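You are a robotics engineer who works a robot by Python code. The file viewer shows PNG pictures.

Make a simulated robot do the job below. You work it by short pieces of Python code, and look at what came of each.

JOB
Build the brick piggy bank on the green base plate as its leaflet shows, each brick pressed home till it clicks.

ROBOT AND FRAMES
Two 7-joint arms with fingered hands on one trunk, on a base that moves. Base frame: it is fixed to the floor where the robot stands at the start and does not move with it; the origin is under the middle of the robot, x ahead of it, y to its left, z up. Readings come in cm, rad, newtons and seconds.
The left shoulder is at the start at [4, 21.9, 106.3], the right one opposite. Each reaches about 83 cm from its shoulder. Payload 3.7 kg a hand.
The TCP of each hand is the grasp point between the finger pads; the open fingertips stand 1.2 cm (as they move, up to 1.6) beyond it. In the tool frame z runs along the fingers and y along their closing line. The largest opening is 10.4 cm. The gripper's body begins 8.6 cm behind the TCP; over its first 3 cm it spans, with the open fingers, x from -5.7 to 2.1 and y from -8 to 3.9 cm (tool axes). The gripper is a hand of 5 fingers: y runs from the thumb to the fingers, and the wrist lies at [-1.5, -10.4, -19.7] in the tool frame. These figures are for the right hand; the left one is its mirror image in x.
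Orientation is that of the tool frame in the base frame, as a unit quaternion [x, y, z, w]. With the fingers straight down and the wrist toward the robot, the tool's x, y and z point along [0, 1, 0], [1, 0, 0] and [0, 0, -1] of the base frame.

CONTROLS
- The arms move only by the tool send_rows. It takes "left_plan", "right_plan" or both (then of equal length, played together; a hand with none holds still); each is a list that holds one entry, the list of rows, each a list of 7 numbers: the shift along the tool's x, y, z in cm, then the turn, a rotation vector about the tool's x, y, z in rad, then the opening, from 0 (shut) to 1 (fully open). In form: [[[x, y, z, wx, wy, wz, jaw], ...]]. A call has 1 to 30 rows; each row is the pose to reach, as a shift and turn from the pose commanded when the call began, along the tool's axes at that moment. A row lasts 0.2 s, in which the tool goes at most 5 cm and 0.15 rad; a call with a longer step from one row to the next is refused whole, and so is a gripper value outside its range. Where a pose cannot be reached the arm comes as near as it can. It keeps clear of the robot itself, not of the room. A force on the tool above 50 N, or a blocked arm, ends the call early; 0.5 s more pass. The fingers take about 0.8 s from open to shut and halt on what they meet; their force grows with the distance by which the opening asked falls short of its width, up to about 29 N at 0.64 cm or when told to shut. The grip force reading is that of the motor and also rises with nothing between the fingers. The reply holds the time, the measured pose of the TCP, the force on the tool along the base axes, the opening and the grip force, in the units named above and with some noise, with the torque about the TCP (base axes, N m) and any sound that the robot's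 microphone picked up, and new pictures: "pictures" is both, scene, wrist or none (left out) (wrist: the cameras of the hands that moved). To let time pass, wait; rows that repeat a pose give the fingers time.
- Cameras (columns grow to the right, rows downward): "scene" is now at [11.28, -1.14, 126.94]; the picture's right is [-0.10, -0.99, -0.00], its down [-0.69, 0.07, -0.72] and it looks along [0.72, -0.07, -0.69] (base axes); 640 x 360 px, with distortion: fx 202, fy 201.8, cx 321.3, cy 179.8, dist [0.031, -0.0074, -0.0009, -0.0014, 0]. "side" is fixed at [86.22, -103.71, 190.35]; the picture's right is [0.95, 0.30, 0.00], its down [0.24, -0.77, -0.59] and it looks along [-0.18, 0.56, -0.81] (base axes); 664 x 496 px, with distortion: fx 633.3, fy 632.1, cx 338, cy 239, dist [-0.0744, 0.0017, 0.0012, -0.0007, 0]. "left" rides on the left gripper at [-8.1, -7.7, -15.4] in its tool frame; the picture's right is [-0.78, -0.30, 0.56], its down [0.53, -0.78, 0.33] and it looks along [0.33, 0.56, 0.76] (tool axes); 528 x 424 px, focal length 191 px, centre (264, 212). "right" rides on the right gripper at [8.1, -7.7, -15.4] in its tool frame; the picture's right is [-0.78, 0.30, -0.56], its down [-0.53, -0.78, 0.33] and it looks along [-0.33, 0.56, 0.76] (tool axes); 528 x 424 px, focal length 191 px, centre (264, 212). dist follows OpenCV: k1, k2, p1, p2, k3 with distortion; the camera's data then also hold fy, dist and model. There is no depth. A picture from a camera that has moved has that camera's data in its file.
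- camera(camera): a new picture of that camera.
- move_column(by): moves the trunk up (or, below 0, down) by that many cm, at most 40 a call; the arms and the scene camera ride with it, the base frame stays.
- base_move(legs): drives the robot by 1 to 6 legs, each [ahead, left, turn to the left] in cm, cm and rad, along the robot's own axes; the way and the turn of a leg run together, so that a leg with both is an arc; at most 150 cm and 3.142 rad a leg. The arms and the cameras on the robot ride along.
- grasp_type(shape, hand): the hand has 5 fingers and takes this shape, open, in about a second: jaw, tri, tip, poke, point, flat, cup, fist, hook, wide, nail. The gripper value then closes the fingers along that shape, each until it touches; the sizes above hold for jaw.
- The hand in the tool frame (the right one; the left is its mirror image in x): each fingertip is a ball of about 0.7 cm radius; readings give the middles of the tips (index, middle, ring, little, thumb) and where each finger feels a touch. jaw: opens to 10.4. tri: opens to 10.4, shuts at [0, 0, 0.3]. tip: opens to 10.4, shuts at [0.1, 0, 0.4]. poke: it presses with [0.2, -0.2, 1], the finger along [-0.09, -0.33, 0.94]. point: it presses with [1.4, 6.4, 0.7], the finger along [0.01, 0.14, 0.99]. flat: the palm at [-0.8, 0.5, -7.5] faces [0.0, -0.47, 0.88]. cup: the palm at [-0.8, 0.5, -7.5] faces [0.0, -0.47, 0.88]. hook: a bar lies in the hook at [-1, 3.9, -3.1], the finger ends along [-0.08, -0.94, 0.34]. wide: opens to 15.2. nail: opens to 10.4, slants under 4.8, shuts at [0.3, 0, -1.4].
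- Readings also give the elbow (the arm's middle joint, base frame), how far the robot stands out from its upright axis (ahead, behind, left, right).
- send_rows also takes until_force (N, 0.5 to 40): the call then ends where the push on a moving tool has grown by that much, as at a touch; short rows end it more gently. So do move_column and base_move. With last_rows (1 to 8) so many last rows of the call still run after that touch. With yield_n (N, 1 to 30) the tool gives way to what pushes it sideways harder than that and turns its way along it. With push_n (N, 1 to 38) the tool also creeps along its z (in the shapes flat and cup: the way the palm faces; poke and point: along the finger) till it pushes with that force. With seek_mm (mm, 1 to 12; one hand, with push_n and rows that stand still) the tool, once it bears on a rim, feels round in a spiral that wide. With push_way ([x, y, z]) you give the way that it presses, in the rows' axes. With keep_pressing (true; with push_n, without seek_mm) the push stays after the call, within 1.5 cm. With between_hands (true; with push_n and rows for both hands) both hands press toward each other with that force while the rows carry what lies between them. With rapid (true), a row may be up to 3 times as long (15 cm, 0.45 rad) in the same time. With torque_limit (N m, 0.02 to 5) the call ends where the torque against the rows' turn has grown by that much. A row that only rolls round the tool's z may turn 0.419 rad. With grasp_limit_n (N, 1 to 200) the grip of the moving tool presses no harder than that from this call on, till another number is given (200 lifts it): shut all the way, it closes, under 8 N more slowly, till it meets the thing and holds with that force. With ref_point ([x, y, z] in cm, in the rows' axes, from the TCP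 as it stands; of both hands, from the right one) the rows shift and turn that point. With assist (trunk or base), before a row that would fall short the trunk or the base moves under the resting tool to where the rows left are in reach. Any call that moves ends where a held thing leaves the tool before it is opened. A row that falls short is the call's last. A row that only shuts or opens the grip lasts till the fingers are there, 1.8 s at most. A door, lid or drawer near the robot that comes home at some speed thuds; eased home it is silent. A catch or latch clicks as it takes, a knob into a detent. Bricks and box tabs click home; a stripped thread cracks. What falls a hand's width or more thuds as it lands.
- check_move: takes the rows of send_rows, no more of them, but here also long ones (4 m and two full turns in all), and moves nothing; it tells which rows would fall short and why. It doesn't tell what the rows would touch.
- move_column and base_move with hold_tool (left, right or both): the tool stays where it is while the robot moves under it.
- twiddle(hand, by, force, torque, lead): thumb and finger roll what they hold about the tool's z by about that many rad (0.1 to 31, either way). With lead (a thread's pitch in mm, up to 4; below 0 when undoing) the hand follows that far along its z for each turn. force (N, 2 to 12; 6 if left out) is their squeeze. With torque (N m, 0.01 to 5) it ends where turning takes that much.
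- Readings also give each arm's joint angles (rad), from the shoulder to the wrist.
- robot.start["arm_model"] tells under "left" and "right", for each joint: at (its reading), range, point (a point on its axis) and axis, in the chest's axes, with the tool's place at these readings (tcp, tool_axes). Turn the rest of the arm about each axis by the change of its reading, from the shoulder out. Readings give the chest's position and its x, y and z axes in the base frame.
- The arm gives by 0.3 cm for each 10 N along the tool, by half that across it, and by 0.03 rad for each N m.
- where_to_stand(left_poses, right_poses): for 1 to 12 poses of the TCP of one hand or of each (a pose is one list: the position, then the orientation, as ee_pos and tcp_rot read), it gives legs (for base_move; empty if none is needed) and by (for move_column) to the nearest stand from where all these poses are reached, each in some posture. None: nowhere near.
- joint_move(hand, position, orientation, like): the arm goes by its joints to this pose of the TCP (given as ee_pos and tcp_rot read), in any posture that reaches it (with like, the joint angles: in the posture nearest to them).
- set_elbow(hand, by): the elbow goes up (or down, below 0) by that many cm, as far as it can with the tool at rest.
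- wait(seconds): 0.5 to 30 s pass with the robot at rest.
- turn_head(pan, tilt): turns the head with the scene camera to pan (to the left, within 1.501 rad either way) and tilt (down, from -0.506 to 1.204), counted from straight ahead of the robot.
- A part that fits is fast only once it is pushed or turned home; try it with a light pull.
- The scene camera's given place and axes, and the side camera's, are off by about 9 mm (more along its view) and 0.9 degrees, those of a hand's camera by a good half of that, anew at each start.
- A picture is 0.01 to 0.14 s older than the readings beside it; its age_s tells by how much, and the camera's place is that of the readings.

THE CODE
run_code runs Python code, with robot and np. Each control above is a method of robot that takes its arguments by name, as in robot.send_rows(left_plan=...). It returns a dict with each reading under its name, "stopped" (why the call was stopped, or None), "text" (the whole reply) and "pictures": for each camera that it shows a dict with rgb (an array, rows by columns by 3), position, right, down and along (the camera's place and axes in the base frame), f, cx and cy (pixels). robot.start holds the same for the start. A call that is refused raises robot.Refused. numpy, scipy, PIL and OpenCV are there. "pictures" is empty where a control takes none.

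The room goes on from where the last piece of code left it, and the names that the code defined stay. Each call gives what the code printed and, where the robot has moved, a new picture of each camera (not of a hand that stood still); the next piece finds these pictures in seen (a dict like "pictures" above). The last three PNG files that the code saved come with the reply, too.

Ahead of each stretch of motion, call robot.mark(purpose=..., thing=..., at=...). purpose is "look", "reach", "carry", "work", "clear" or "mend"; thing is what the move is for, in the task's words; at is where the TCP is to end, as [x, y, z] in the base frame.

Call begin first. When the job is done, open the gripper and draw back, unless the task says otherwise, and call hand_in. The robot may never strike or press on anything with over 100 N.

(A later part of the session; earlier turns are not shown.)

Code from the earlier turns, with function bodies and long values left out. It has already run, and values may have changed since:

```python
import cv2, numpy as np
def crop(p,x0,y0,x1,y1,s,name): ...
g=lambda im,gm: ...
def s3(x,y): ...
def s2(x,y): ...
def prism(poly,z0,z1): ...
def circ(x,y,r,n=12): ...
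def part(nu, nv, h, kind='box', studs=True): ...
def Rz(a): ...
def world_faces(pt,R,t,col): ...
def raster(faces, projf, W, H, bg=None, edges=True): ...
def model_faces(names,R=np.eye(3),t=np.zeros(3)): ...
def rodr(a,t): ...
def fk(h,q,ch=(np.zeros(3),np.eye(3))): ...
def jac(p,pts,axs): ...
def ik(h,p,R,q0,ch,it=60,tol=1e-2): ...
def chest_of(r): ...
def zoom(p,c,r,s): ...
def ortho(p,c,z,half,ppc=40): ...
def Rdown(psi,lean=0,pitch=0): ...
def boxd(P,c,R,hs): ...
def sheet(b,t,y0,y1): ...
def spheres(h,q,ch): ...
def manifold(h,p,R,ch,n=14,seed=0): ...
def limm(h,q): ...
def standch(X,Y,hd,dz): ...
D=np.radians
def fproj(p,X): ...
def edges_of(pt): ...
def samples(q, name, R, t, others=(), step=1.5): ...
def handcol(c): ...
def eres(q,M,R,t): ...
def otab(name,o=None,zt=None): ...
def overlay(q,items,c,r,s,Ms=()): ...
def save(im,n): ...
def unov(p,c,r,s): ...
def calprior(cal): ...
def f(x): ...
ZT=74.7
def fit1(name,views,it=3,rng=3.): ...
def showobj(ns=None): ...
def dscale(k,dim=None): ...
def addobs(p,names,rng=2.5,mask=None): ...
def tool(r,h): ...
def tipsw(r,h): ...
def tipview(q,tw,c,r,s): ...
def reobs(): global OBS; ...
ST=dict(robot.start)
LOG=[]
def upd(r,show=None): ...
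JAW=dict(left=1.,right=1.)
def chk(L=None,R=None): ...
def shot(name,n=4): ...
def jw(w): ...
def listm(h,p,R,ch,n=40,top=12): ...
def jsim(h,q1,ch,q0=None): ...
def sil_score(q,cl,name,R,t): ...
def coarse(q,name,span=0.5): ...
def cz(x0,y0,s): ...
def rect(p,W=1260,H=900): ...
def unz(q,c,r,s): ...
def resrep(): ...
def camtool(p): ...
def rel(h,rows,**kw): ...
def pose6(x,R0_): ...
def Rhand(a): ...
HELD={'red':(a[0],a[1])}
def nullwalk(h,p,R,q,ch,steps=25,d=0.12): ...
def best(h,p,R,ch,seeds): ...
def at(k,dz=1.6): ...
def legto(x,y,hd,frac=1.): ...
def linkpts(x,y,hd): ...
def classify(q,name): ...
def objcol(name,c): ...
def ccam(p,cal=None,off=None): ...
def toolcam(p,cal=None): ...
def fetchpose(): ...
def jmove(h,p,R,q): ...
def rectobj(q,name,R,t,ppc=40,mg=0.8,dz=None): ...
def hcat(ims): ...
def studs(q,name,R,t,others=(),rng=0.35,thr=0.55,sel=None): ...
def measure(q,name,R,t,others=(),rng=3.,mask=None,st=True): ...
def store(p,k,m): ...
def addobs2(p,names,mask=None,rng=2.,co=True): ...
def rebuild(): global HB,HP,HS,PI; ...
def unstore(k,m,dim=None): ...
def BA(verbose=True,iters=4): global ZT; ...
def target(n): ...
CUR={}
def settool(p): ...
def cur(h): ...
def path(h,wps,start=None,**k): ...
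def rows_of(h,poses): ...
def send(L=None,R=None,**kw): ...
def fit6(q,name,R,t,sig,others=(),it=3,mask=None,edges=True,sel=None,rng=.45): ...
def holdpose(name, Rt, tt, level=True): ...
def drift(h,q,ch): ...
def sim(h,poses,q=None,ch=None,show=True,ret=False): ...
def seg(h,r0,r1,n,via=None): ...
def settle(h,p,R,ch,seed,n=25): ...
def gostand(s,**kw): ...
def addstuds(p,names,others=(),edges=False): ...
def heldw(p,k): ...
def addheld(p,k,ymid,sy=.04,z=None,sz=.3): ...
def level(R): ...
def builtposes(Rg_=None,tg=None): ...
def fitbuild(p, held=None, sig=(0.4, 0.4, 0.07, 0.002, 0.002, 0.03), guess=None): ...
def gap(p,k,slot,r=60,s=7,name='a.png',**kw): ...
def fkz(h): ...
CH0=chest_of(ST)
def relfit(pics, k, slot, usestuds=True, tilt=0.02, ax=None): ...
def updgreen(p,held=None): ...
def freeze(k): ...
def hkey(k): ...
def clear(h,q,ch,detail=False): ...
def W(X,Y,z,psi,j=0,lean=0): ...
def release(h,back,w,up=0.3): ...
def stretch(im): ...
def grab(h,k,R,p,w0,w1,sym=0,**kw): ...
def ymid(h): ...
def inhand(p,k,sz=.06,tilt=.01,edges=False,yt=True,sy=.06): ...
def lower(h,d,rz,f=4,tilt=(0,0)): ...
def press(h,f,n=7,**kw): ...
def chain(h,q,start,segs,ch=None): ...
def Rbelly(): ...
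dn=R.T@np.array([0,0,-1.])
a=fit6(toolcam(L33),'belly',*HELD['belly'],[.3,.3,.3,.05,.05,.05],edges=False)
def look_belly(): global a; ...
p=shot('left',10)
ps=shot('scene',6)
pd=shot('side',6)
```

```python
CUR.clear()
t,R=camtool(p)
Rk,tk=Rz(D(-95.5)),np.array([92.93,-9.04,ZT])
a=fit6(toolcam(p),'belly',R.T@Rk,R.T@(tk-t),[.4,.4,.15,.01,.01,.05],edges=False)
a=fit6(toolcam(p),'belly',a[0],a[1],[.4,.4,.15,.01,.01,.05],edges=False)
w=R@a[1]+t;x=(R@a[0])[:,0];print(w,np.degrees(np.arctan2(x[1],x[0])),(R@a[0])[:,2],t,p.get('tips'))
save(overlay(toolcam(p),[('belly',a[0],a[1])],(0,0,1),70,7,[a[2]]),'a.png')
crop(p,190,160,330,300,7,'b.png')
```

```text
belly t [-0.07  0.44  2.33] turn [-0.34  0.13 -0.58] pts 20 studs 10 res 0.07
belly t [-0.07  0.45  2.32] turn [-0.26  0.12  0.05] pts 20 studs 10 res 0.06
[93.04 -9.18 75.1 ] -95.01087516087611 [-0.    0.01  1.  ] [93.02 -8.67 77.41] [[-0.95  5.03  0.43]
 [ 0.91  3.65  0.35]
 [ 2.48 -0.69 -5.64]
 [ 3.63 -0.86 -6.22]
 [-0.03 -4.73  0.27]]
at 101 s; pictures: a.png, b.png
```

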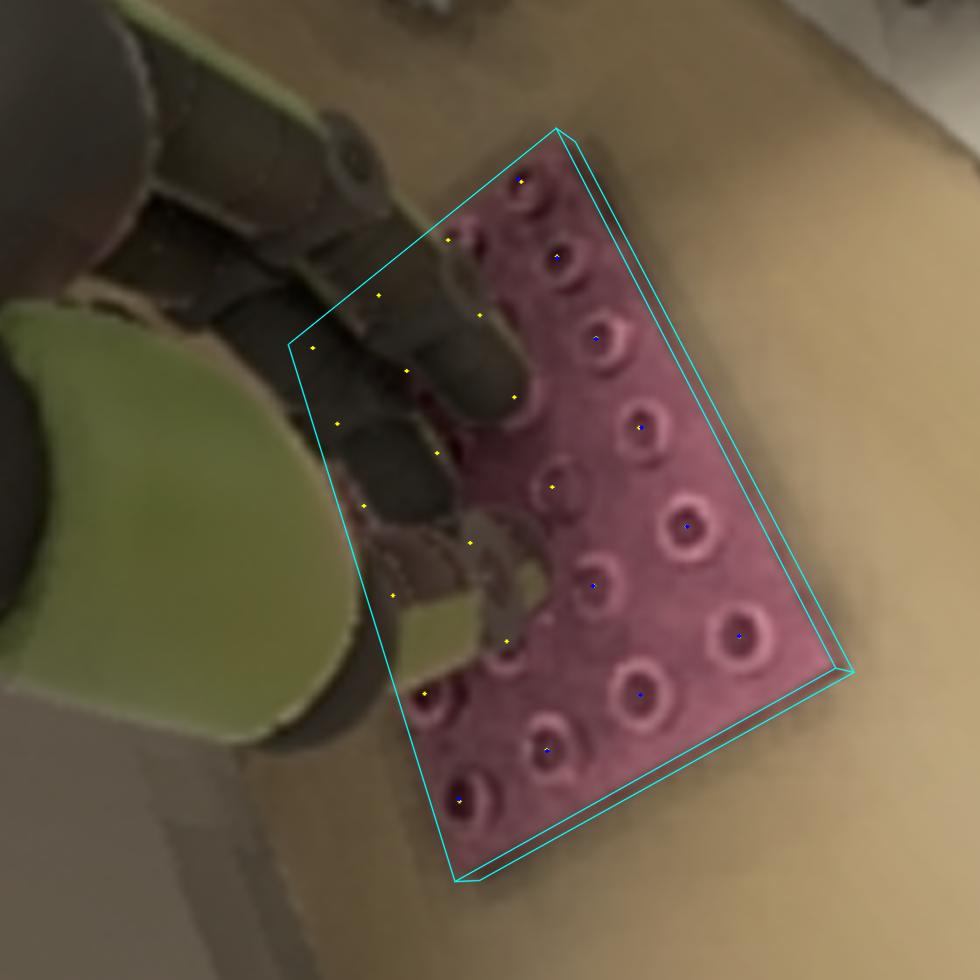

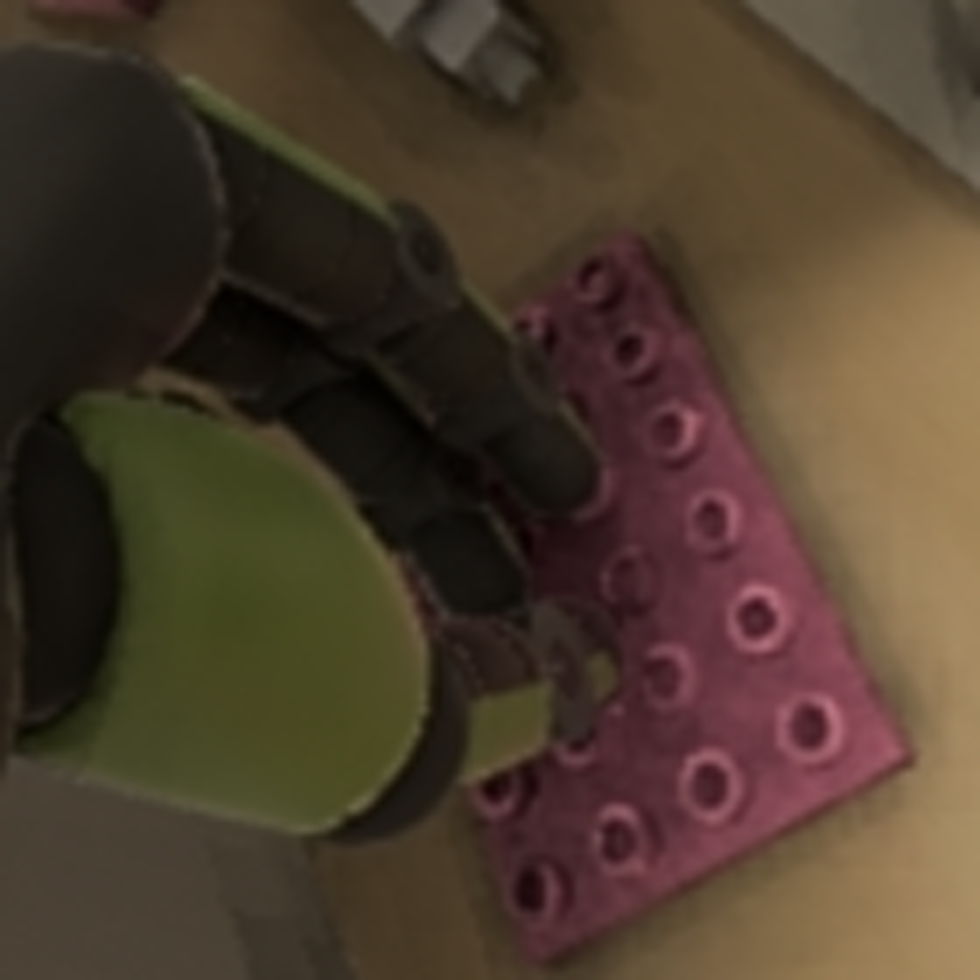

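```python
for r in LOG[-16:]:
    print(r.get('clock'),r.get('left_ee_pos'),r.get('left_width'),r.get('left_grip_force'),r.get('left_ft_force'),r['stopped'] and r['stopped'][:70])
    print('   ',[r['left_fingertips'][i] for i in(0,1,4)],r.get('left_touch') and [r['left_touch'][i] for i in(0,1,4)])
p=shot('left',10);crop(p,170,140,330,300,6,'b.png')
r=robot.camera(camera='left');print(r['text'])
```

```text
54.1 [91.46, 4.85, 79.57] 5.46 0.1 [-0.6, 0.4, -0.6] None
    [[-0.93, 3.53, 0.46], [0.79, 3.48, 0.38], [-0.08, -3.63, 0.32]] None
56.4 [91.36, 5.1, 76.93] 3.0 28.6 [-0.1, 0.3, 1.2] None
    [[-0.87, 2.15, 0.43], [0.78, 2.16, 0.26], [-0.01, -2.08, 0.28]] [[-0.79, 1.62, 0.35], [0.92, 1.72, 0.39], [0.01, -1.46, 0.29]]
63.3 [59.13, -44.24, 79.16] 2.44 28.8 [-0.5, 0.7, -0.4] None
    [[-0.87, 2.15, 0.43], [0.84, 2.12, 0.21], [-0.06, -1.9, 0.14]] [[-0.86, 1.69, 0.41], [0.96, 1.72, 0.31], [-0.12, -1.42, 0.24]]
65.2 [59.56, -44.38, 77.95] 2.44 29.0 [0.7, -0.5, 0.6] stopped in row 7 (left hand): the force on the tool changed by as much
    [[-0.87, 2.15, 0.43], [0.84, 2.12, 0.21], [-0.06, -1.9, 0.14]] [[-0.92, 1.68, 0.42], [0.81, 1.67, 0.32], [-0.11, -1.41, 0.16]]
66.8 [59.5, -44.5, 77.38] 2.45 29.4 [2.3, 5.7, 29.7] None
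    [[-0.82, 1.94, 0.44], [0.88, 1.86, 0.22], [0.0, -2.0, 0.25]] [[-0.82, 1.6, 0.29], [0.83, 1.67, 0.18], [-0.06, -1.54, 0.24]]
68.1 [59.48, -44.22, 77.92] 4.5 0.2 [0.1, 0.3, -0.3] None
    [[-0.8, 2.97, 0.41], [0.93, 3.03, 0.28], [0.04, -3.15, 0.28]] None
73.3 [91.72, -7.54, 80.76] 9.66 0.2 [0.3, -0.7, 0.1] None
    [[-0.92, 5.79, 0.29], [0.83, 5.9, 0.44], [-0.01, -6.02, 0.12]] None
82.4 [91.82, -8.02, 76.22] 9.73 0.0 [0.1, 0.2, 2.4] stopped in row 10 (left hand): the force on the tool changed by as muc
    [[-0.92, 5.79, 0.29], [0.92, 5.85, 0.45], [0.01, -6.03, 0.19]] [None, [0.42, 6.25, 1.21], None]
87.8 [92.15, -7.99, 76.04] 10.18 0.1 [-0.3, -0.6, 3.3] None
    [[-0.92, 5.79, 0.29], [0.92, 5.85, 0.45], [-0.02, -5.96, 0.18]] [None, [0.4, 6.26, 1.04], [-0.1, -5.99, 0.97]]
89.3 [92.09, -7.72, 76.89] 8.11 15.7 [-0.2, 3.1, 19.8] None
    [[-0.8, 4.41, 0.54], [0.8, 4.45, 0.43], [0.1, -4.12, 0.41]] [[-0.87, 4.36, 0.8], [0.78, 4.49, 1.13], [0.0, -4.22, 0.9]]
91.2 [91.92, -8.28, 76.68] 7.5 8.0 [0.7, 0.6, 6.9] None
    [[-0.8, 4.41, 0.54], [0.77, 4.59, 0.33], [0.25, -4.23, 0.28]] [[-0.85, 4.25, 0.88], [1.09, 4.58, 0.94], [0.16, -4.04, 0.84]]
92.8 [93.27, -8.74, 77.09] 9.89 0.1 [0.6, 0.0, 0.2] None
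    [[-0.89, 5.75, 0.27], [0.81, 5.83, 0.41], [0.0, -6.05, 0.17]] None
94.8 [93.16, -8.77, 75.86] 9.89 0.0 [-1.3, 1.7, 5.8] None
    [[-0.89, 5.75, 0.27], [0.96, 5.94, 0.41], [0.0, -6.06, 0.04]] [None, [0.52, 6.15, 1.16], [-0.08, -6.03, 0.66]]
95.5 [93.34, -8.81, 76.1] 9.58 0.0 [-0.1, -0.2, 5.0] None
    [[-0.92, 5.42, 0.4], [0.97, 5.29, 0.24], [0.01, -5.77, 0.14]] [[-0.88, 5.38, 0.91], [0.45, 5.5, 1.08], [0.04, -5.83, 0.82]]
96.7 [93.2, -8.73, 75.95] 9.27 5.6 [0.6, 0.9, 4.9] None
    [[-0.77, 5.25, 0.52], [0.93, 5.03, 0.38], [-0.01, -5.65, 0.23]] [[-0.96, 5.21, 1.12], [0.86, 4.61, 0.6], [-0.02, -5.17, 0.53]]
98.6 [93.05, -8.76, 77.52] 7.62 0.1 [-0.7, 0.0, 0.5] stopped in row 4 (left hand): the held thing left the tool; the comman
    [[-0.95, 5.03, 0.43], [0.91, 3.65, 0.35], [-0.03, -4.73, 0.27]] None
taken
at 101 s; pictures: b.png
```

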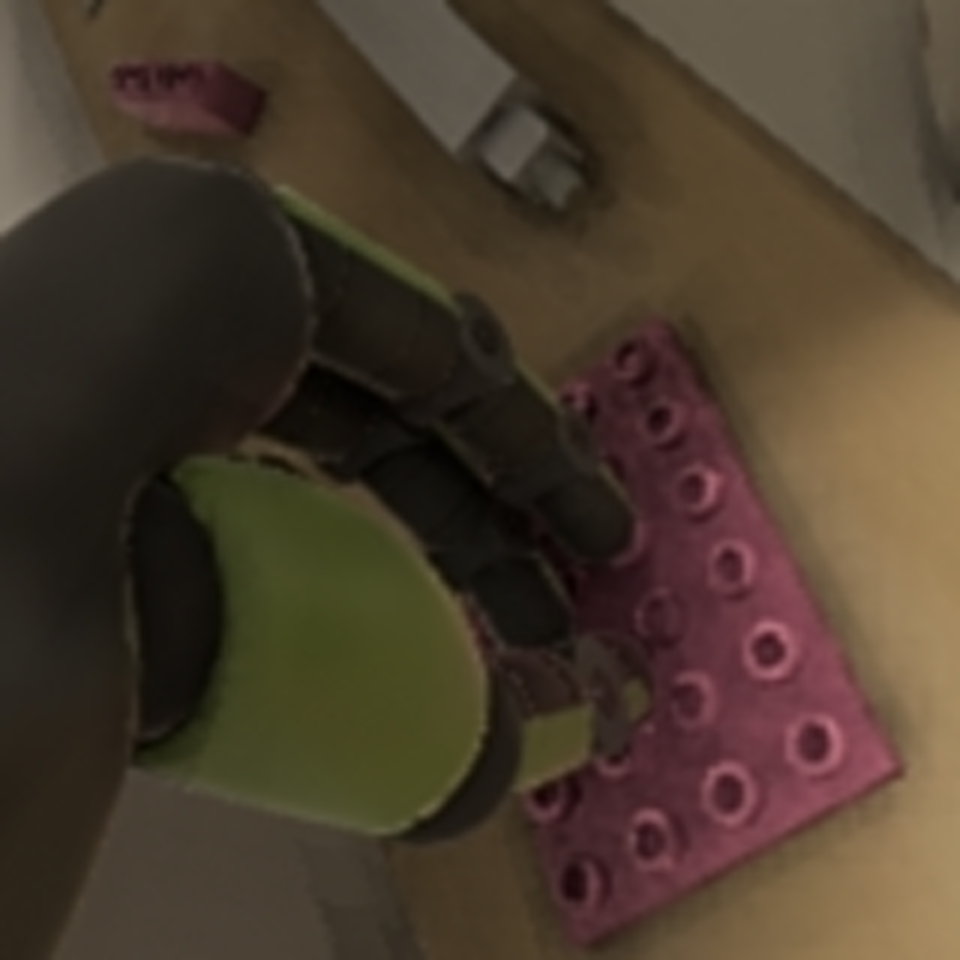

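```python
print('plate axes in tool',a[0])
robot.mark(purpose='mend',thing='pink 4x6 plate',at=[93.05,-9.2,76.0])
r=rel('left',[[0,0.2,-0.5,0,0,0,0.3],[0,0.45,-0.7,0,0,0,0.7]])
r=upd(robot.grasp_type(shape='tip',hand='left'),['left']);JAW['left']=1.0;CUR.clear()
print(ST['left_fingertips'])
p=shot('left',10);t,R=camtool(p)
a=fit6(toolcam(p),'belly',a[0],a[1]+[0,-.45,.7],[.4,.4,.15,.01,.01,.05],edges=False)
a=fit6(toolcam(p),'belly',a[0],a[1],[.4,.4,.15,.01,.01,.05],edges=False)
print(a[0],R@a[1]+t)
save(hcat([overlay(toolcam(p),[('belly',a[0],a[1])],(0,0,1),80,5,[a[2]]),tipview(toolcam(p),p['tips'][[0,1,4]],(0,0,1),80,5)]),'a.png')
```

```text
plate axes in tool [[ 0.03  1.    0.06]
 [ 1.   -0.04  0.01]
 [ 0.02  0.06 -1.  ]]
left p [93.   -9.12 78.06] psi -97.1 z [ 0.06 -0.03 -1.  ] w 7.32 g 0.1 F [0.1, 0.0, -0.7] T [-0.01, 0.0, 0.04] 
   q [1.025, 0.956, -1.571, 0.934, 2.389, -0.974, -1.831] elb [70.1, 8.11, 113.15]
stopped: None | clock: 102.0 | right_touch: [[0.81, 2.11, 0.4], [-0.89, 2.05, 0.37], -, -, [0.01, -2.65, 0.35]] | left joints allow a turn about the tool's z of: [0.698, -0.873]
left p [93.02 -9.09 78.07] psi -97.0 z [ 0.06 -0.03 -1.  ] w 9.67 g 0.1 F [0.4, 0.9, 0.1] T [0.02, 0.01, -0.01] 
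   q [1.025, 0.958, -1.571, 0.932, 2.389, -0.974, -1.831] elb [70.1, 8.11, 113.15]
stopped: None | clock: 102.9 | right_touch: [[0.78, 2.1, 0.41], [-0.93, 2.13, 0.35], -, -, [0.02, -2.66, 0.32]]
[[-0.16, 5.68, 0.27], [0.93, -0.35, -4.48], [2.53, -0.7, -5.59], [3.65, -0.92, -6.06], [-0.06, -5.88, 0.14]]
belly t [-0.07  0.09  3.08] turn [ 0.2   0.04 -0.3 ] pts 46 studs 23 res 0.14
belly t [-0.06  0.09  3.09] turn [ 0.07  0.06 -0.02] pts 46 studs 23 res 0.13
[[ 0.04  1.    0.06]
 [ 1.   -0.04  0.02]
 [ 0.02  0.06 -1.  ]] [93.07 -9.21 75.17]
at 105 s; pictures: scene, left, side, a.png
```

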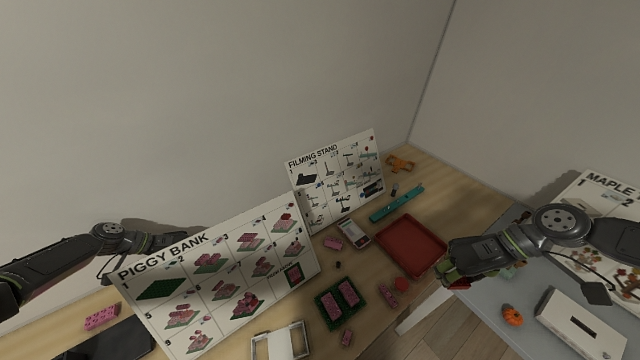

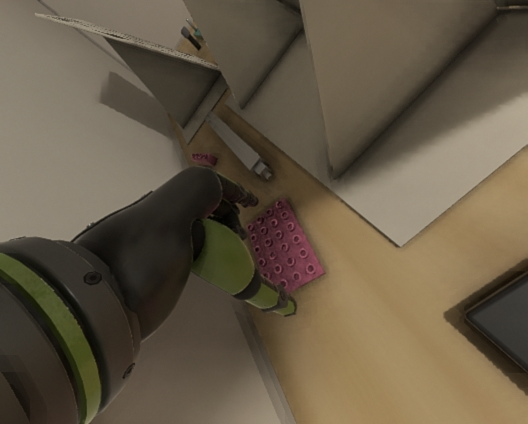

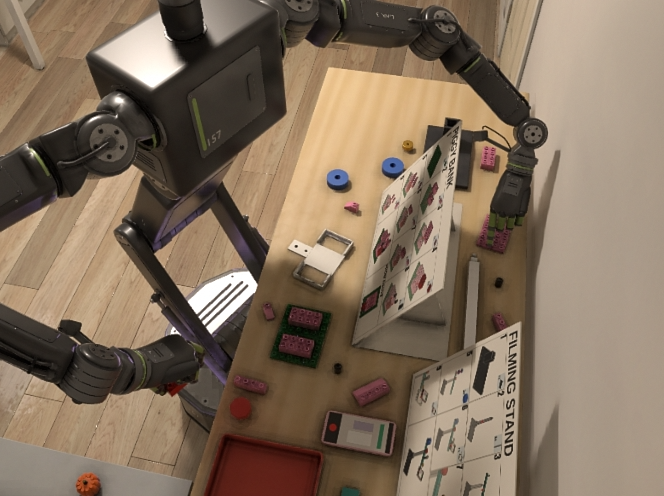

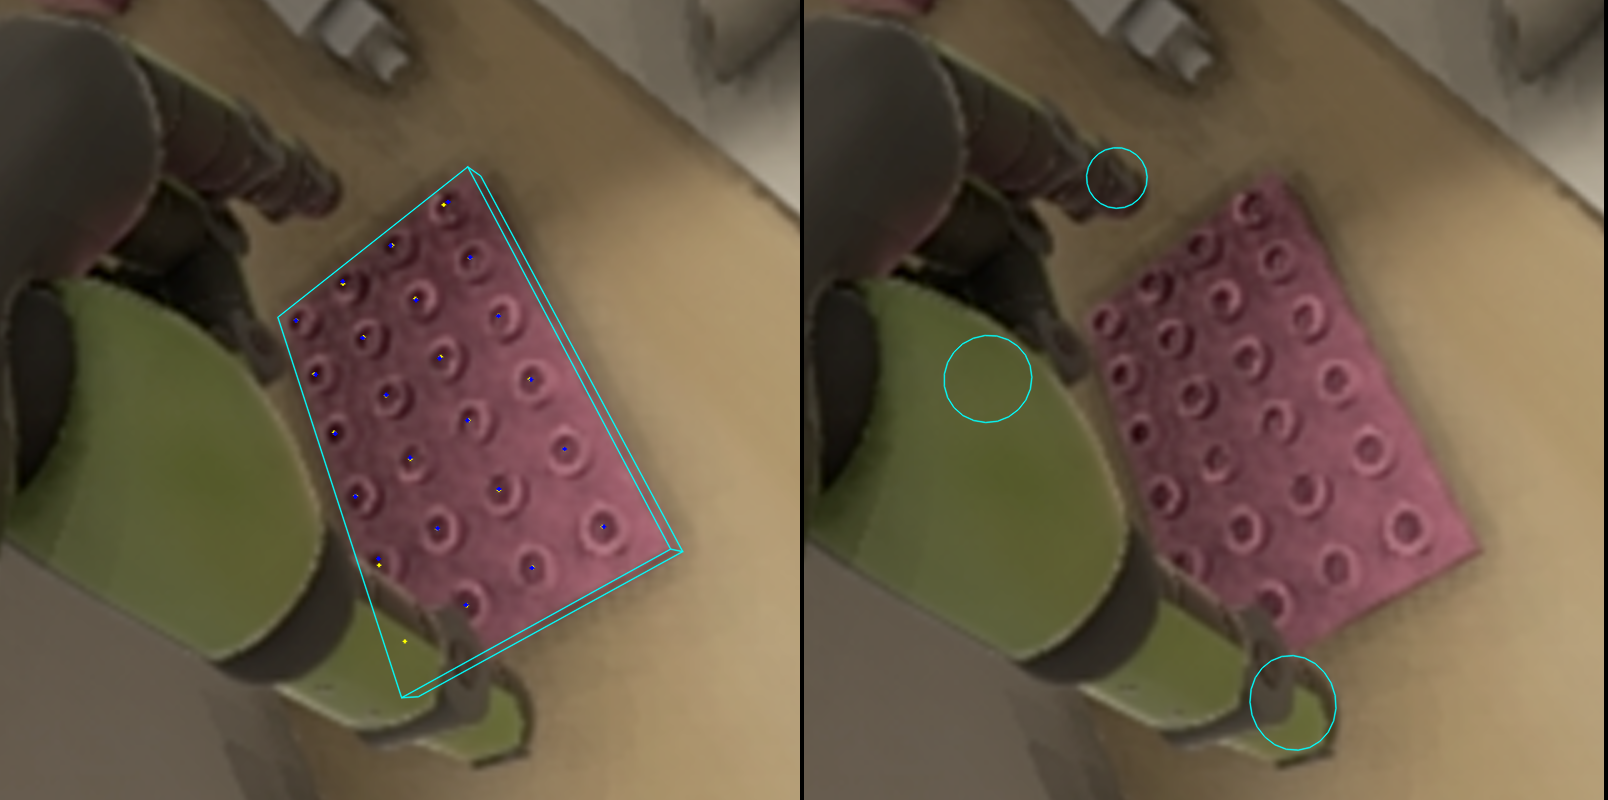

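```python
rows=[[0.08*min(1,z/1.0),0.2*min(1,z/1.0),z,0.006*min(1,z/.6),0,-0.045*min(1,z/1.0),1.0] for z in (0.5,1.0,1.5,1.8,2.0,2.2,2.4,2.6,2.8)]
r=rel('left',rows,until_force=3)
print(ST['left_fingertips'])
p=shot('left',10);t,R=camtool(p)
a=fit6(toolcam(p),'belly',Rz(0.045)@a[0],np.array([-.14,-.1,.9]),[.4,.4,.2,.01,.01,.05],edges=False)
a=fit6(toolcam(p),'belly',a[0],a[1],[.4,.4,.15,.01,.01,.05],edges=False)
print(a[0],R@a[1]+t);HELD['belly']=a[:2]
print('tips in plate frame',(p['tips'][[0,4]]-a[1])@a[0])
save(hcat([overlay(toolcam(p),[('belly',a[0],a[1])],(0,0,1),80,5,[a[2]]),tipview(toolcam(p),p['tips'][[0,4]],(0,0,1),80,5)]),'a.png')
```

```text
left p [93.13 -9.45 76.  ] psi -94.8 z [ 0.06 -0.02 -1.  ] w 10.04 g 0.0 F [0.0, -0.2, 2.9] T [0.15, -0.01, 0.0] 
   q [0.976, 0.911, -1.546, 0.871, 2.4, -0.941, -1.84] elb [70.4, 7.28, 111.8]
stopped: stopped in row 9 (left hand): the force on the tool changed by as much as was asked; the commanded pose now lies on the row's line, as far along as the tool got | clock: 109.4 | left_touch: [-, -, -, -, [0.03, -5.93, 0.81]] | right_touch: [[0.81, 2.13, 0.37], [-0.85, 2.07, 0.39], -, -, [-0.08, -2.64, 0.3]] | left joints allow a turn about the tool's z of: [0.524, -0.873] | stopped in row 9 (left hand): the force on the tool changed by as much as was asked; the commanded pose now lies on the row's line, as far along as the tool got
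[[-0.04, 5.76, 0.31], [0.89, -0.39, -4.67], [2.53, -0.7, -5.59], [3.65, -0.92, -6.06], [0.0, -5.95, 0.13]]
belly t [-0.08 -0.23  0.92] turn [-0.09 -0.02 -0.07] pts 34 studs 17 res 0.12
belly t [-0.08 -0.23  0.93] turn [-0.08 -0.01  0.03] pts 34 studs 17 res 0.11
[[-0.    1.    0.06]
 [ 1.    0.    0.02]
 [ 0.02  0.06 -1.  ]] [93.18 -9.27 74.94]
tips in plate frame [[ 5.97  0.02  0.73]
 [-5.74  0.01  0.7 ]]
at 109 s; pictures: scene, left, side, a.png
```

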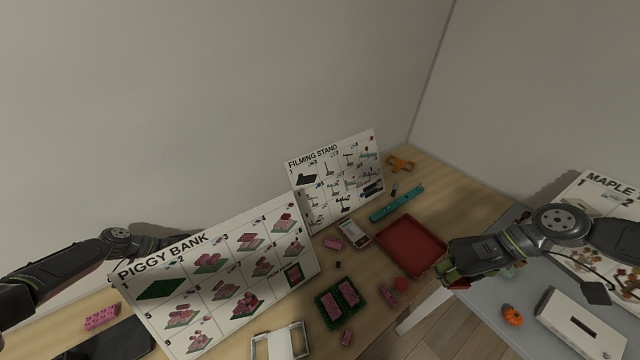

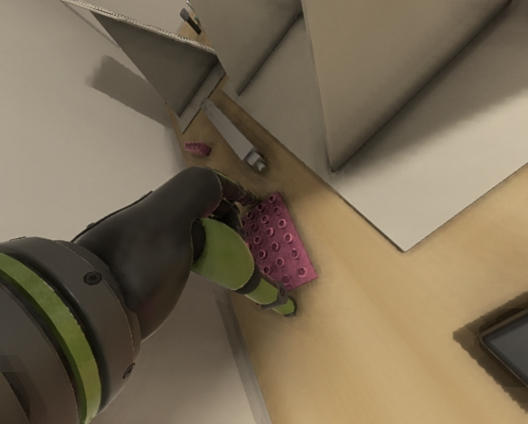

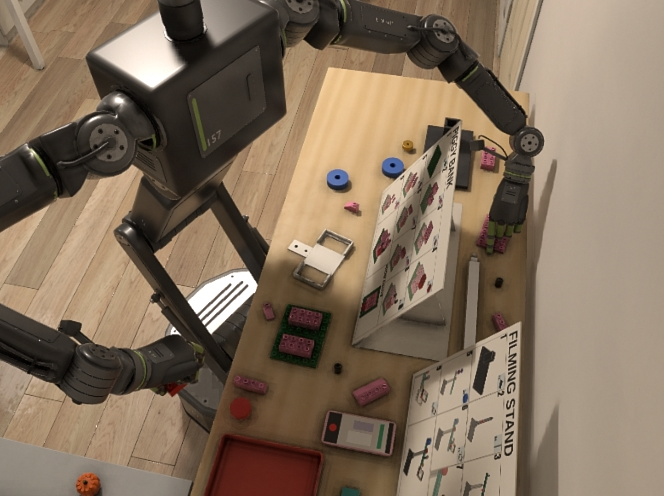

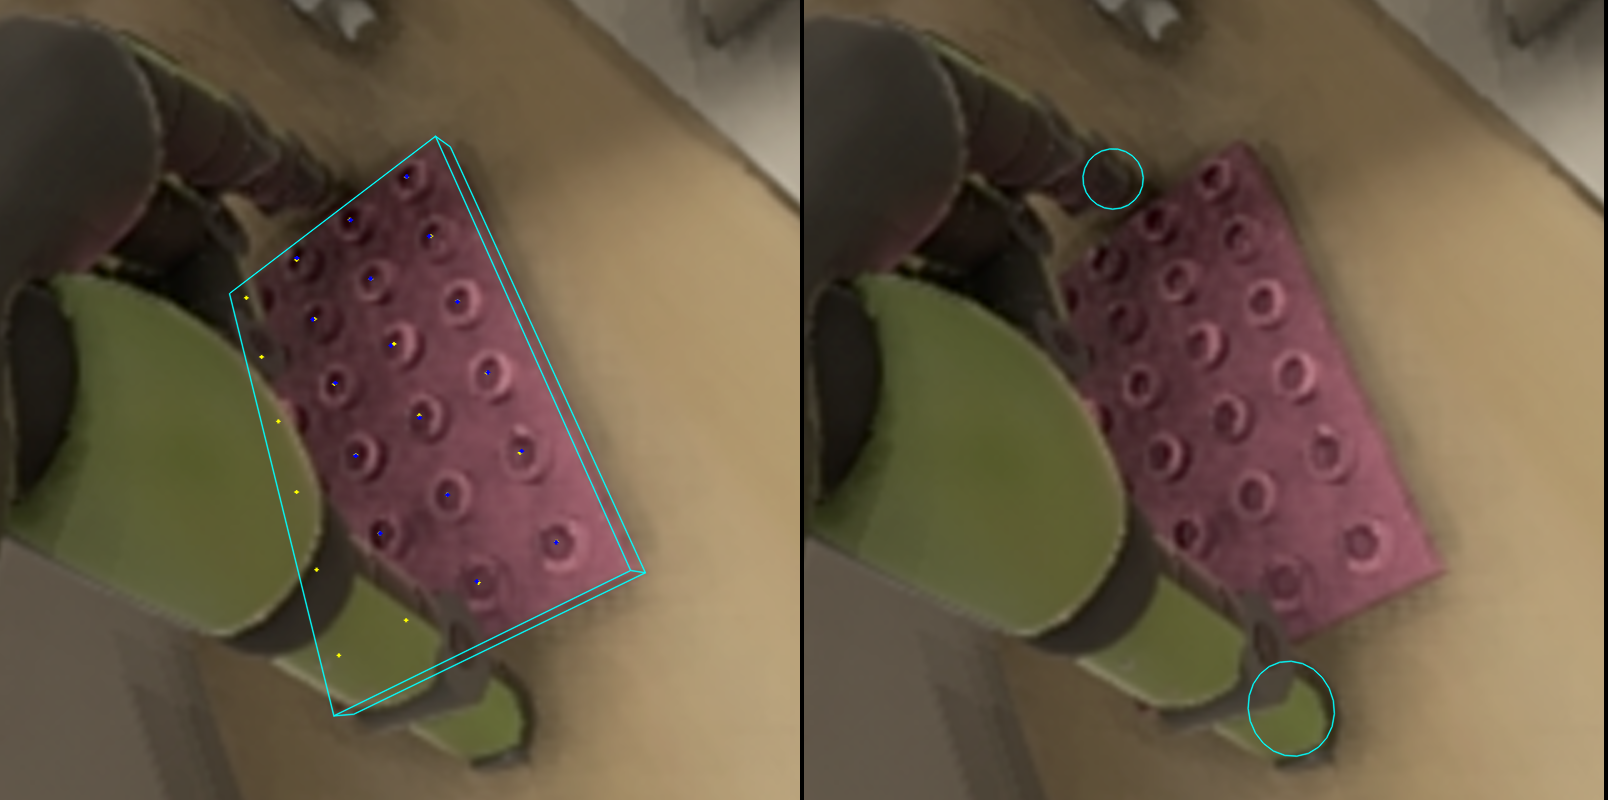

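```python
r=rel('left',[[0,-0.05,0.1,0.012,0,0,1.0],[0,-0.05,0.1,0.012,0,0,0]],grasp_limit_n=6)
print(ST['left_fingertips'])
p=look_belly()
```

```text
left p [93.14 -9.46 76.05] psi -94.3 z [ 0.06 -0.01 -1.  ] w 9.5 g 5.5 F [-0.4, -0.5, 5.2] T [0.05, -0.02, -0.02] 
   q [0.979, 0.918, -1.552, 0.888, 2.389, -0.922, -1.819] elb [70.05, 7.41, 111.79]
stopped: None | clock: 110.3 | left_touch: [[-0.01, 4.85, 0.73], -, -, -, [0.0, -5.26, 0.58]] | right_touch: [[0.79, 2.08, 0.43], [-0.94, 2.05, 0.35], -, -, [0.02, -2.6, 0.29]] | left joints allow a turn about the tool's z of: [0.524, -1.222]
[[0.01, 5.28, 0.33], [0.89, -0.39, -4.67], [2.52, -0.74, -5.65], [3.59, -0.83, -6.22], [-0.03, -5.64, 0.26]]
belly t [-0.1  -0.18  0.97] turn [-0.84 -0.29  0.51] pts 32 studs 16 res 0.12
tips in plate frame [[ 5.45  0.14  0.66]
 [-0.24  0.62  5.69]
 [-5.47 -0.05  0.69]] up [ -0.04   0.64 100.  ] at [93.07 -9.31 75.01]
at 110 s; pictures: scene, left, side, a.png
```

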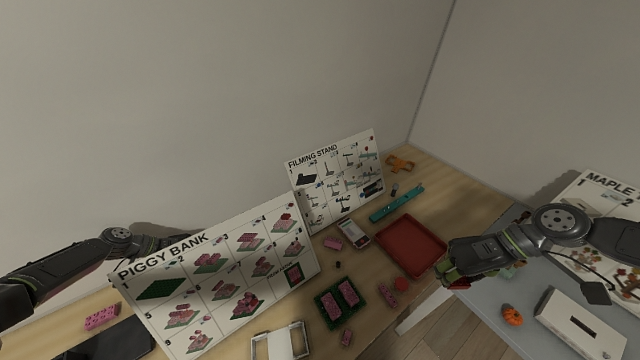

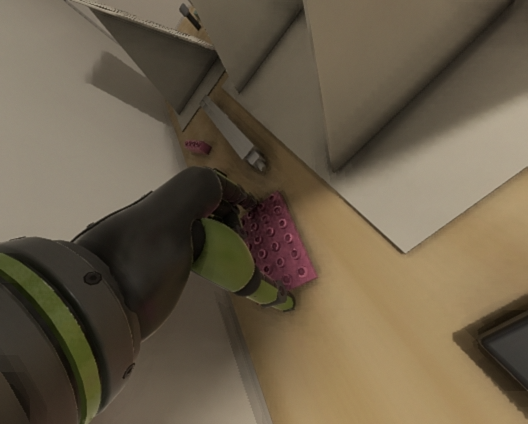

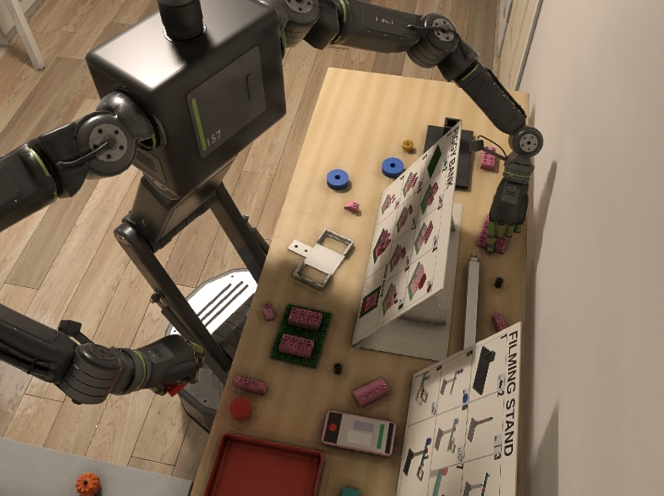

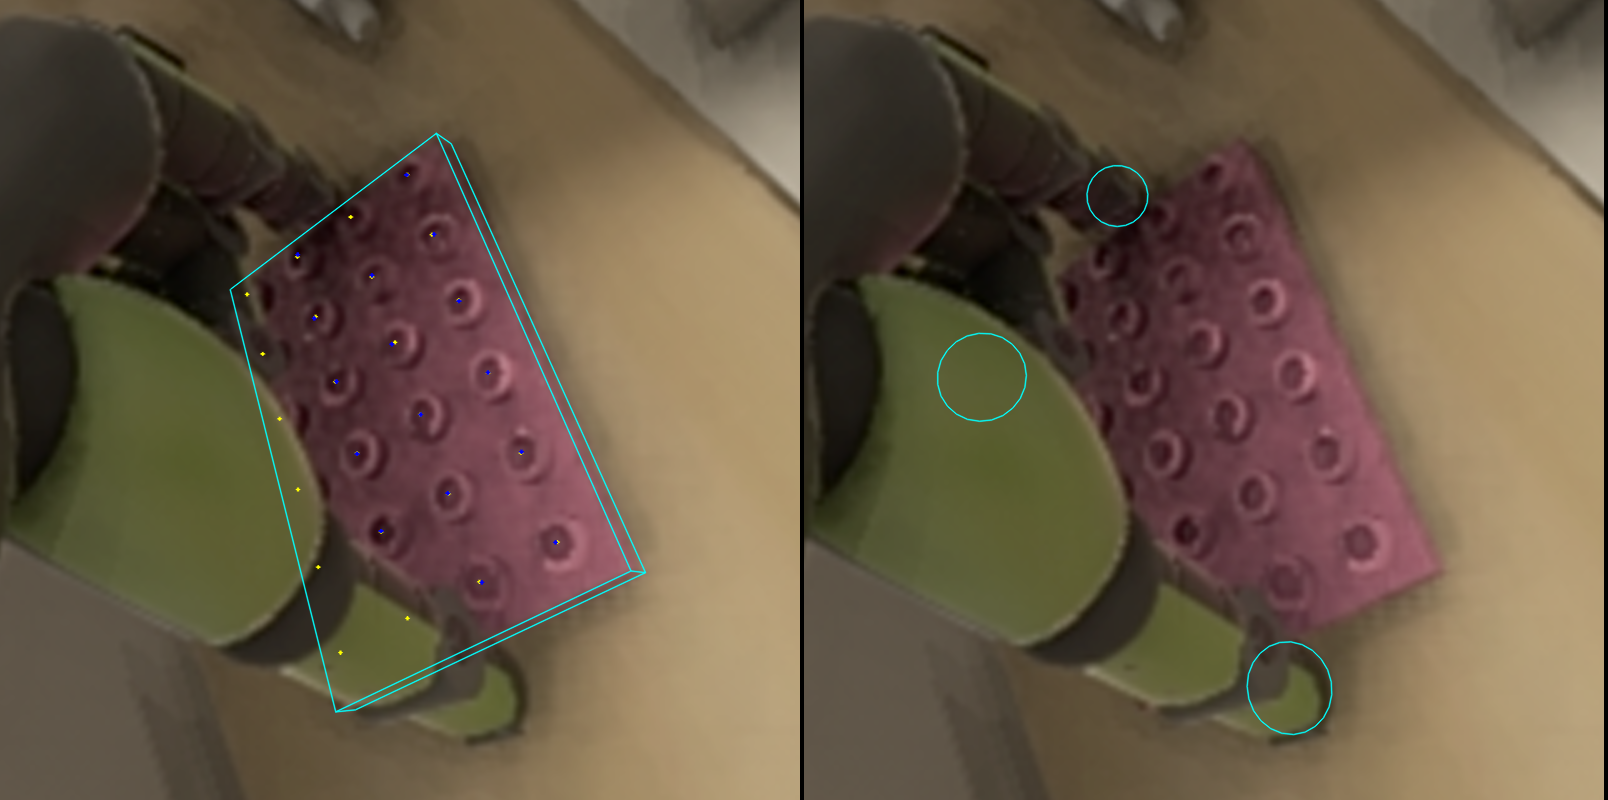

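```python
r=rel('left',[[0.06*z,0.005*z,-z,0,0,0,0] for z in (0.3,0.7,1.2)])
print(ST['left_fingertips'],r.get('left_touch'))
p=look_belly()
```

```text
left p [93.34 -9.35 76.95] psi -94.4 z [ 0.06 -0.01 -1.  ] w 9.6 g 6.1 F [-0.2, 0.6, 0.0] T [-0.01, 0.0, 0.04] 
   q [0.997, 0.944, -1.553, 0.93, 2.368, -0.922, -1.789] elb [70.11, 7.99, 112.44]
stopped: None | clock: 111.4 | right_touch: [[0.81, 2.04, 0.44], [-0.92, 2.09, 0.45], -, -, [0.04, -2.65, 0.23]] | left joints allow a turn about the tool's z of: [0.698, -0.698]
[[-0.02, 4.98, 0.52], [0.86, -0.2, -5.66], [2.49, -0.53, -6.5], [3.64, -0.7, -7.04], [0.03, -5.35, 0.41]] None
belly t [-0.18 -0.25  1.85] turn [0.82 0.11 0.21] pts 38 studs 19 res 0.09
tips in plate frame [[ 5.2   0.16  1.43]
 [-0.1   0.57  7.56]
 [-5.13  0.04  1.35]] up [ -0.36  -0.77 100.  ] at [93.16 -9.02 75.27]
at 111 s; pictures: scene, left, side, a.png
```

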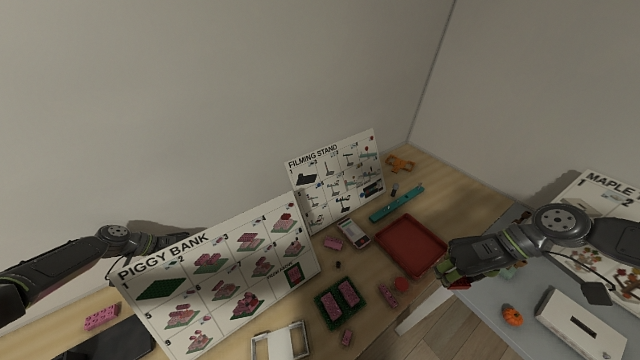

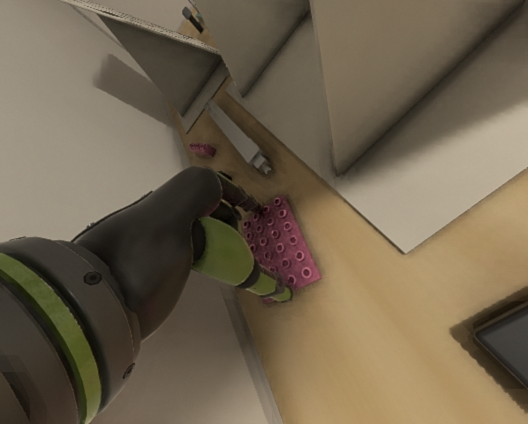

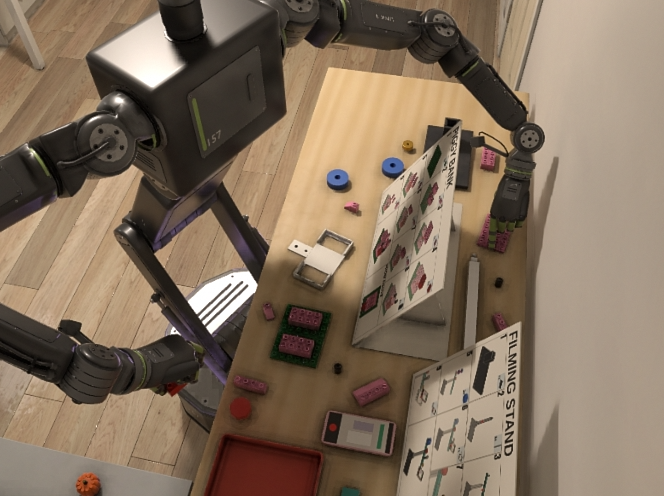

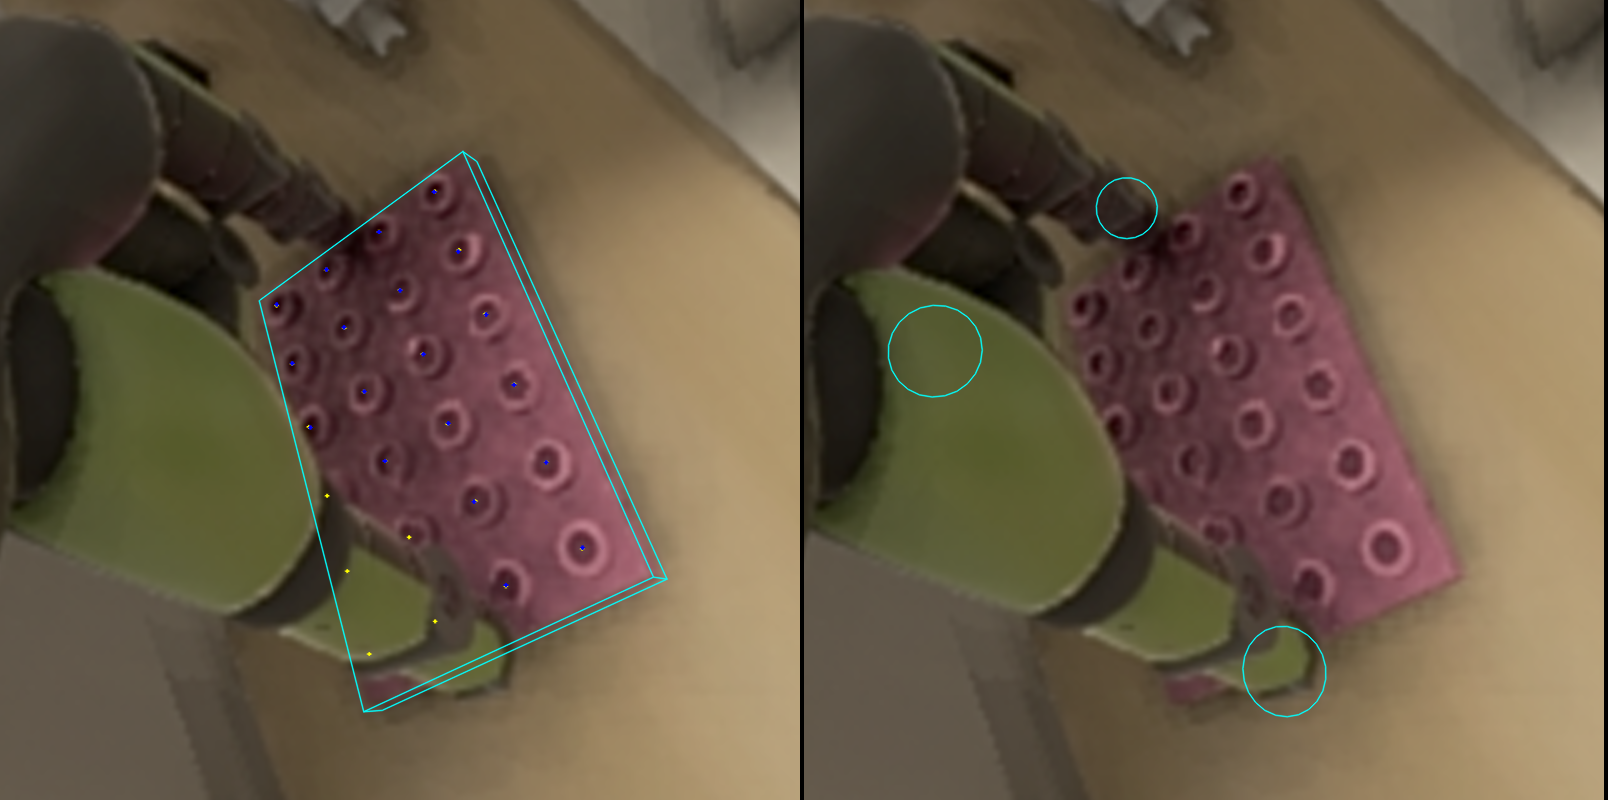

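```python
print(r['text'])
p2=shot('left',12)
crop(p2,200,160,340,320,6,'a.png')
for l in LOG[-3:]: print(fk('left',l['left_joint angles'],(CH0[0],CH0[1]))[0])
pd2=shot('side',8);save(hcat([cv2.resize(x['rgb'][190:270,460:540],None,fx=9,fy=9,interpolation=cv2.INTER_CUBIC) for x in(pd,pd2)]),'b.png')
print(np.mean([camtool(shot('left',1))[0] for i in range(10)],0))
```

```text
clock: 111.4
left_ee_pos: [93.34, -9.35, 76.95]
left_tcp_rot: [0.999, -0.038, 0.032, 0.005]
left_ft_force: [-0.2, 0.6, 0.0]
left_ft_torque: [-0.01, 0.0, 0.04]
left_width: 9.6
left_grip_force: 6.1
left_shape: tip
left_fingertips: [[-0.02, 4.98, 0.52], [0.86, -0.2, -5.66], [2.49, -0.53, -6.5], [3.64, -0.7, -7.04], [0.03, -5.35, 0.41]]
left_joint angles: [0.997, 0.944, -1.553, 0.93, 2.368, -0.922, -1.789]
left_elbow: [70.11, 7.99, 112.44]
right_ee_pos: [46.36, -70.08, 93.93]
right_tcp_rot: [0.224, 0.975, -0.001, 0.001]
right_ft_force: [-1.0, -0.4, 0.1]
right_ft_torque: [-0.01, -0.01, 0.01]
right_width: 3.43
right_grip_force: 29.2
right_shape: tri
right_fingertips: [[0.82, 2.52, 0.44], [-0.89, 2.51, 0.45], [-2.54, -0.44, -6.48], [-3.69, -0.58, -7.07], [0.02, -3.1, 0.28]]
right_touch: [[0.81, 2.04, 0.44], [-0.92, 2.09, 0.45], -, -, [0.04, -2.65, 0.23]]
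right_joint angles: [0.67, 1.745, -1.121, 2.077, 2.204, -0.93, -1.492]
right_elbow: [16.84, -78.93, 127.05]
left joints allow a turn about the tool's z of: [0.698, -0.698]
trunk travel left (down, up): [-47.0, 0.1]
robot x, y, heading: [33.77, -27.73, -0.37]
stands out: [54.8, 28.9, 55.0, 59.8]
chest position: [34.03, -27.81, 123.24]
chest axes: [[0.9334, -0.3588, -0.0014], [0.3588, 0.9334, 0.0002], [0.0012, -0.0006, 1.0]]
head pan, tilt: [-0.103, 0.759]
[93.07 -9.6  76.1 ]
[93.1  -9.52 76.08]
[93.12 -9.4  77.12]
[93.2  -9.26 77.12]
at 111 s; pictures: a.png, b.png
```

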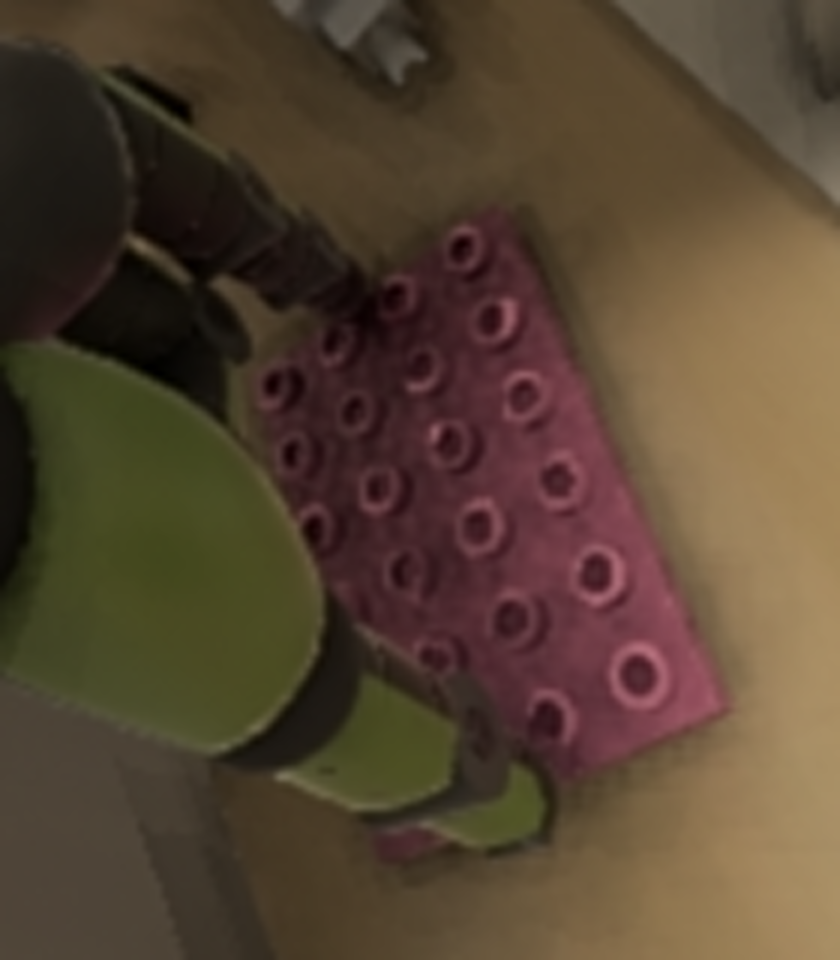

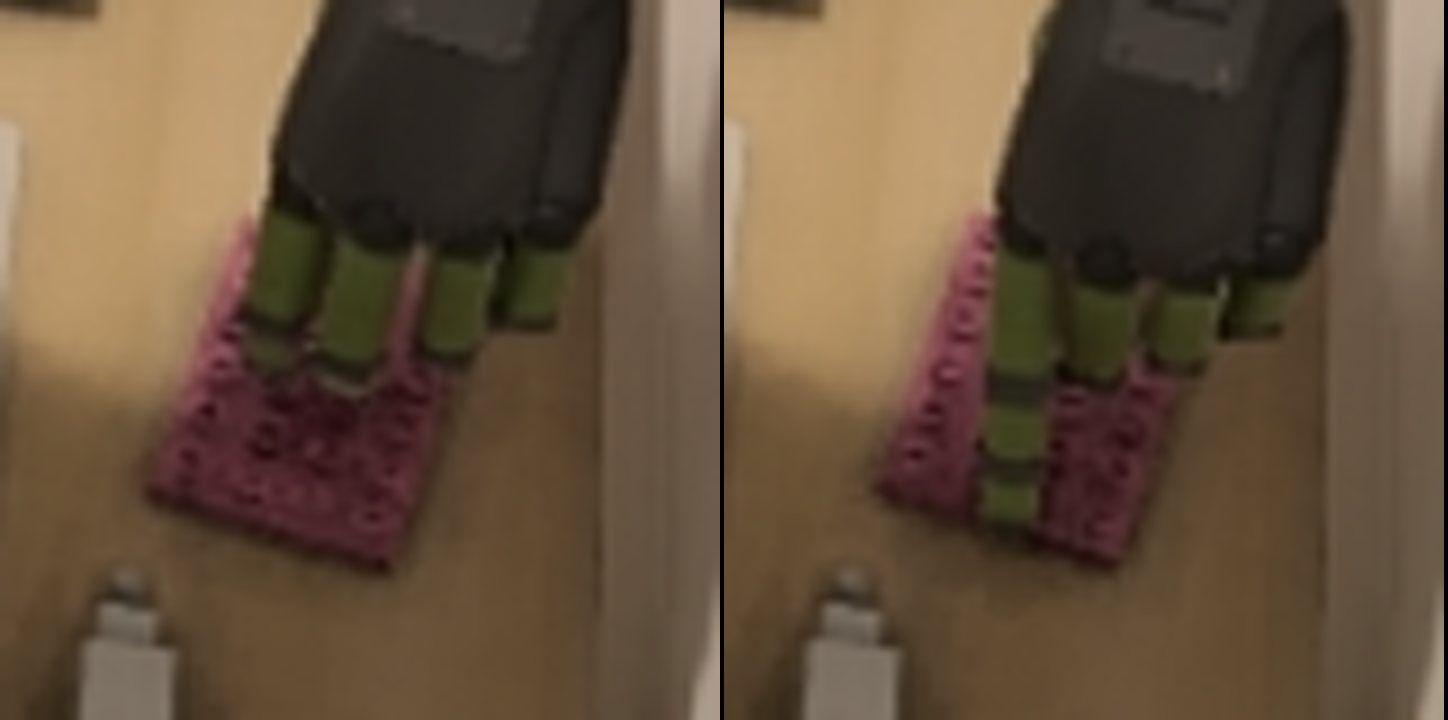

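```python
r=upd(robot.wait(seconds=0.5),['left']);print(r['left_fingertips'],r.get('left_touch'))
p=look_belly()
```

```text
left p [93.31 -9.33 76.96] psi -94.4 z [ 0.06 -0.01 -1.  ] w 9.46 g 0.1 F [0.1, 1.0, 0.6] T [0.02, -0.03, 0.01] 
   q [0.997, 0.946, -1.553, 0.932, 2.37, -0.922, -1.789] elb [69.85, 8.01, 112.54]
stopped: None | clock: 112.0 | left_mean force: [-0.06, 0.31, 0.38] | right_mean force: [0.22, -0.14, 0.15] | right_touch: [[0.8, 2.06, 0.37], [-0.9, 2.16, 0.38], -, -, [-0.04, -2.65, 0.26]]
[[0.03, 4.67, 0.63], [0.9, -0.25, -5.75], [2.51, -0.54, -6.39], [3.77, -0.65, -6.92], [0.01, -4.68, 0.5]] None
belly t [-0.07  0.07  1.97] turn [-0.33  0.58 -1.13] pts 40 studs 20 res 0.09
tips in plate frame [[ 4.58  0.01  1.4 ]
 [-0.41  0.56  7.76]
 [-4.77  0.02  1.42]] up [-1.32  0.03 99.99] at [93.22 -9.33 75.16]
at 112 s; pictures: scene, side, a.png
```

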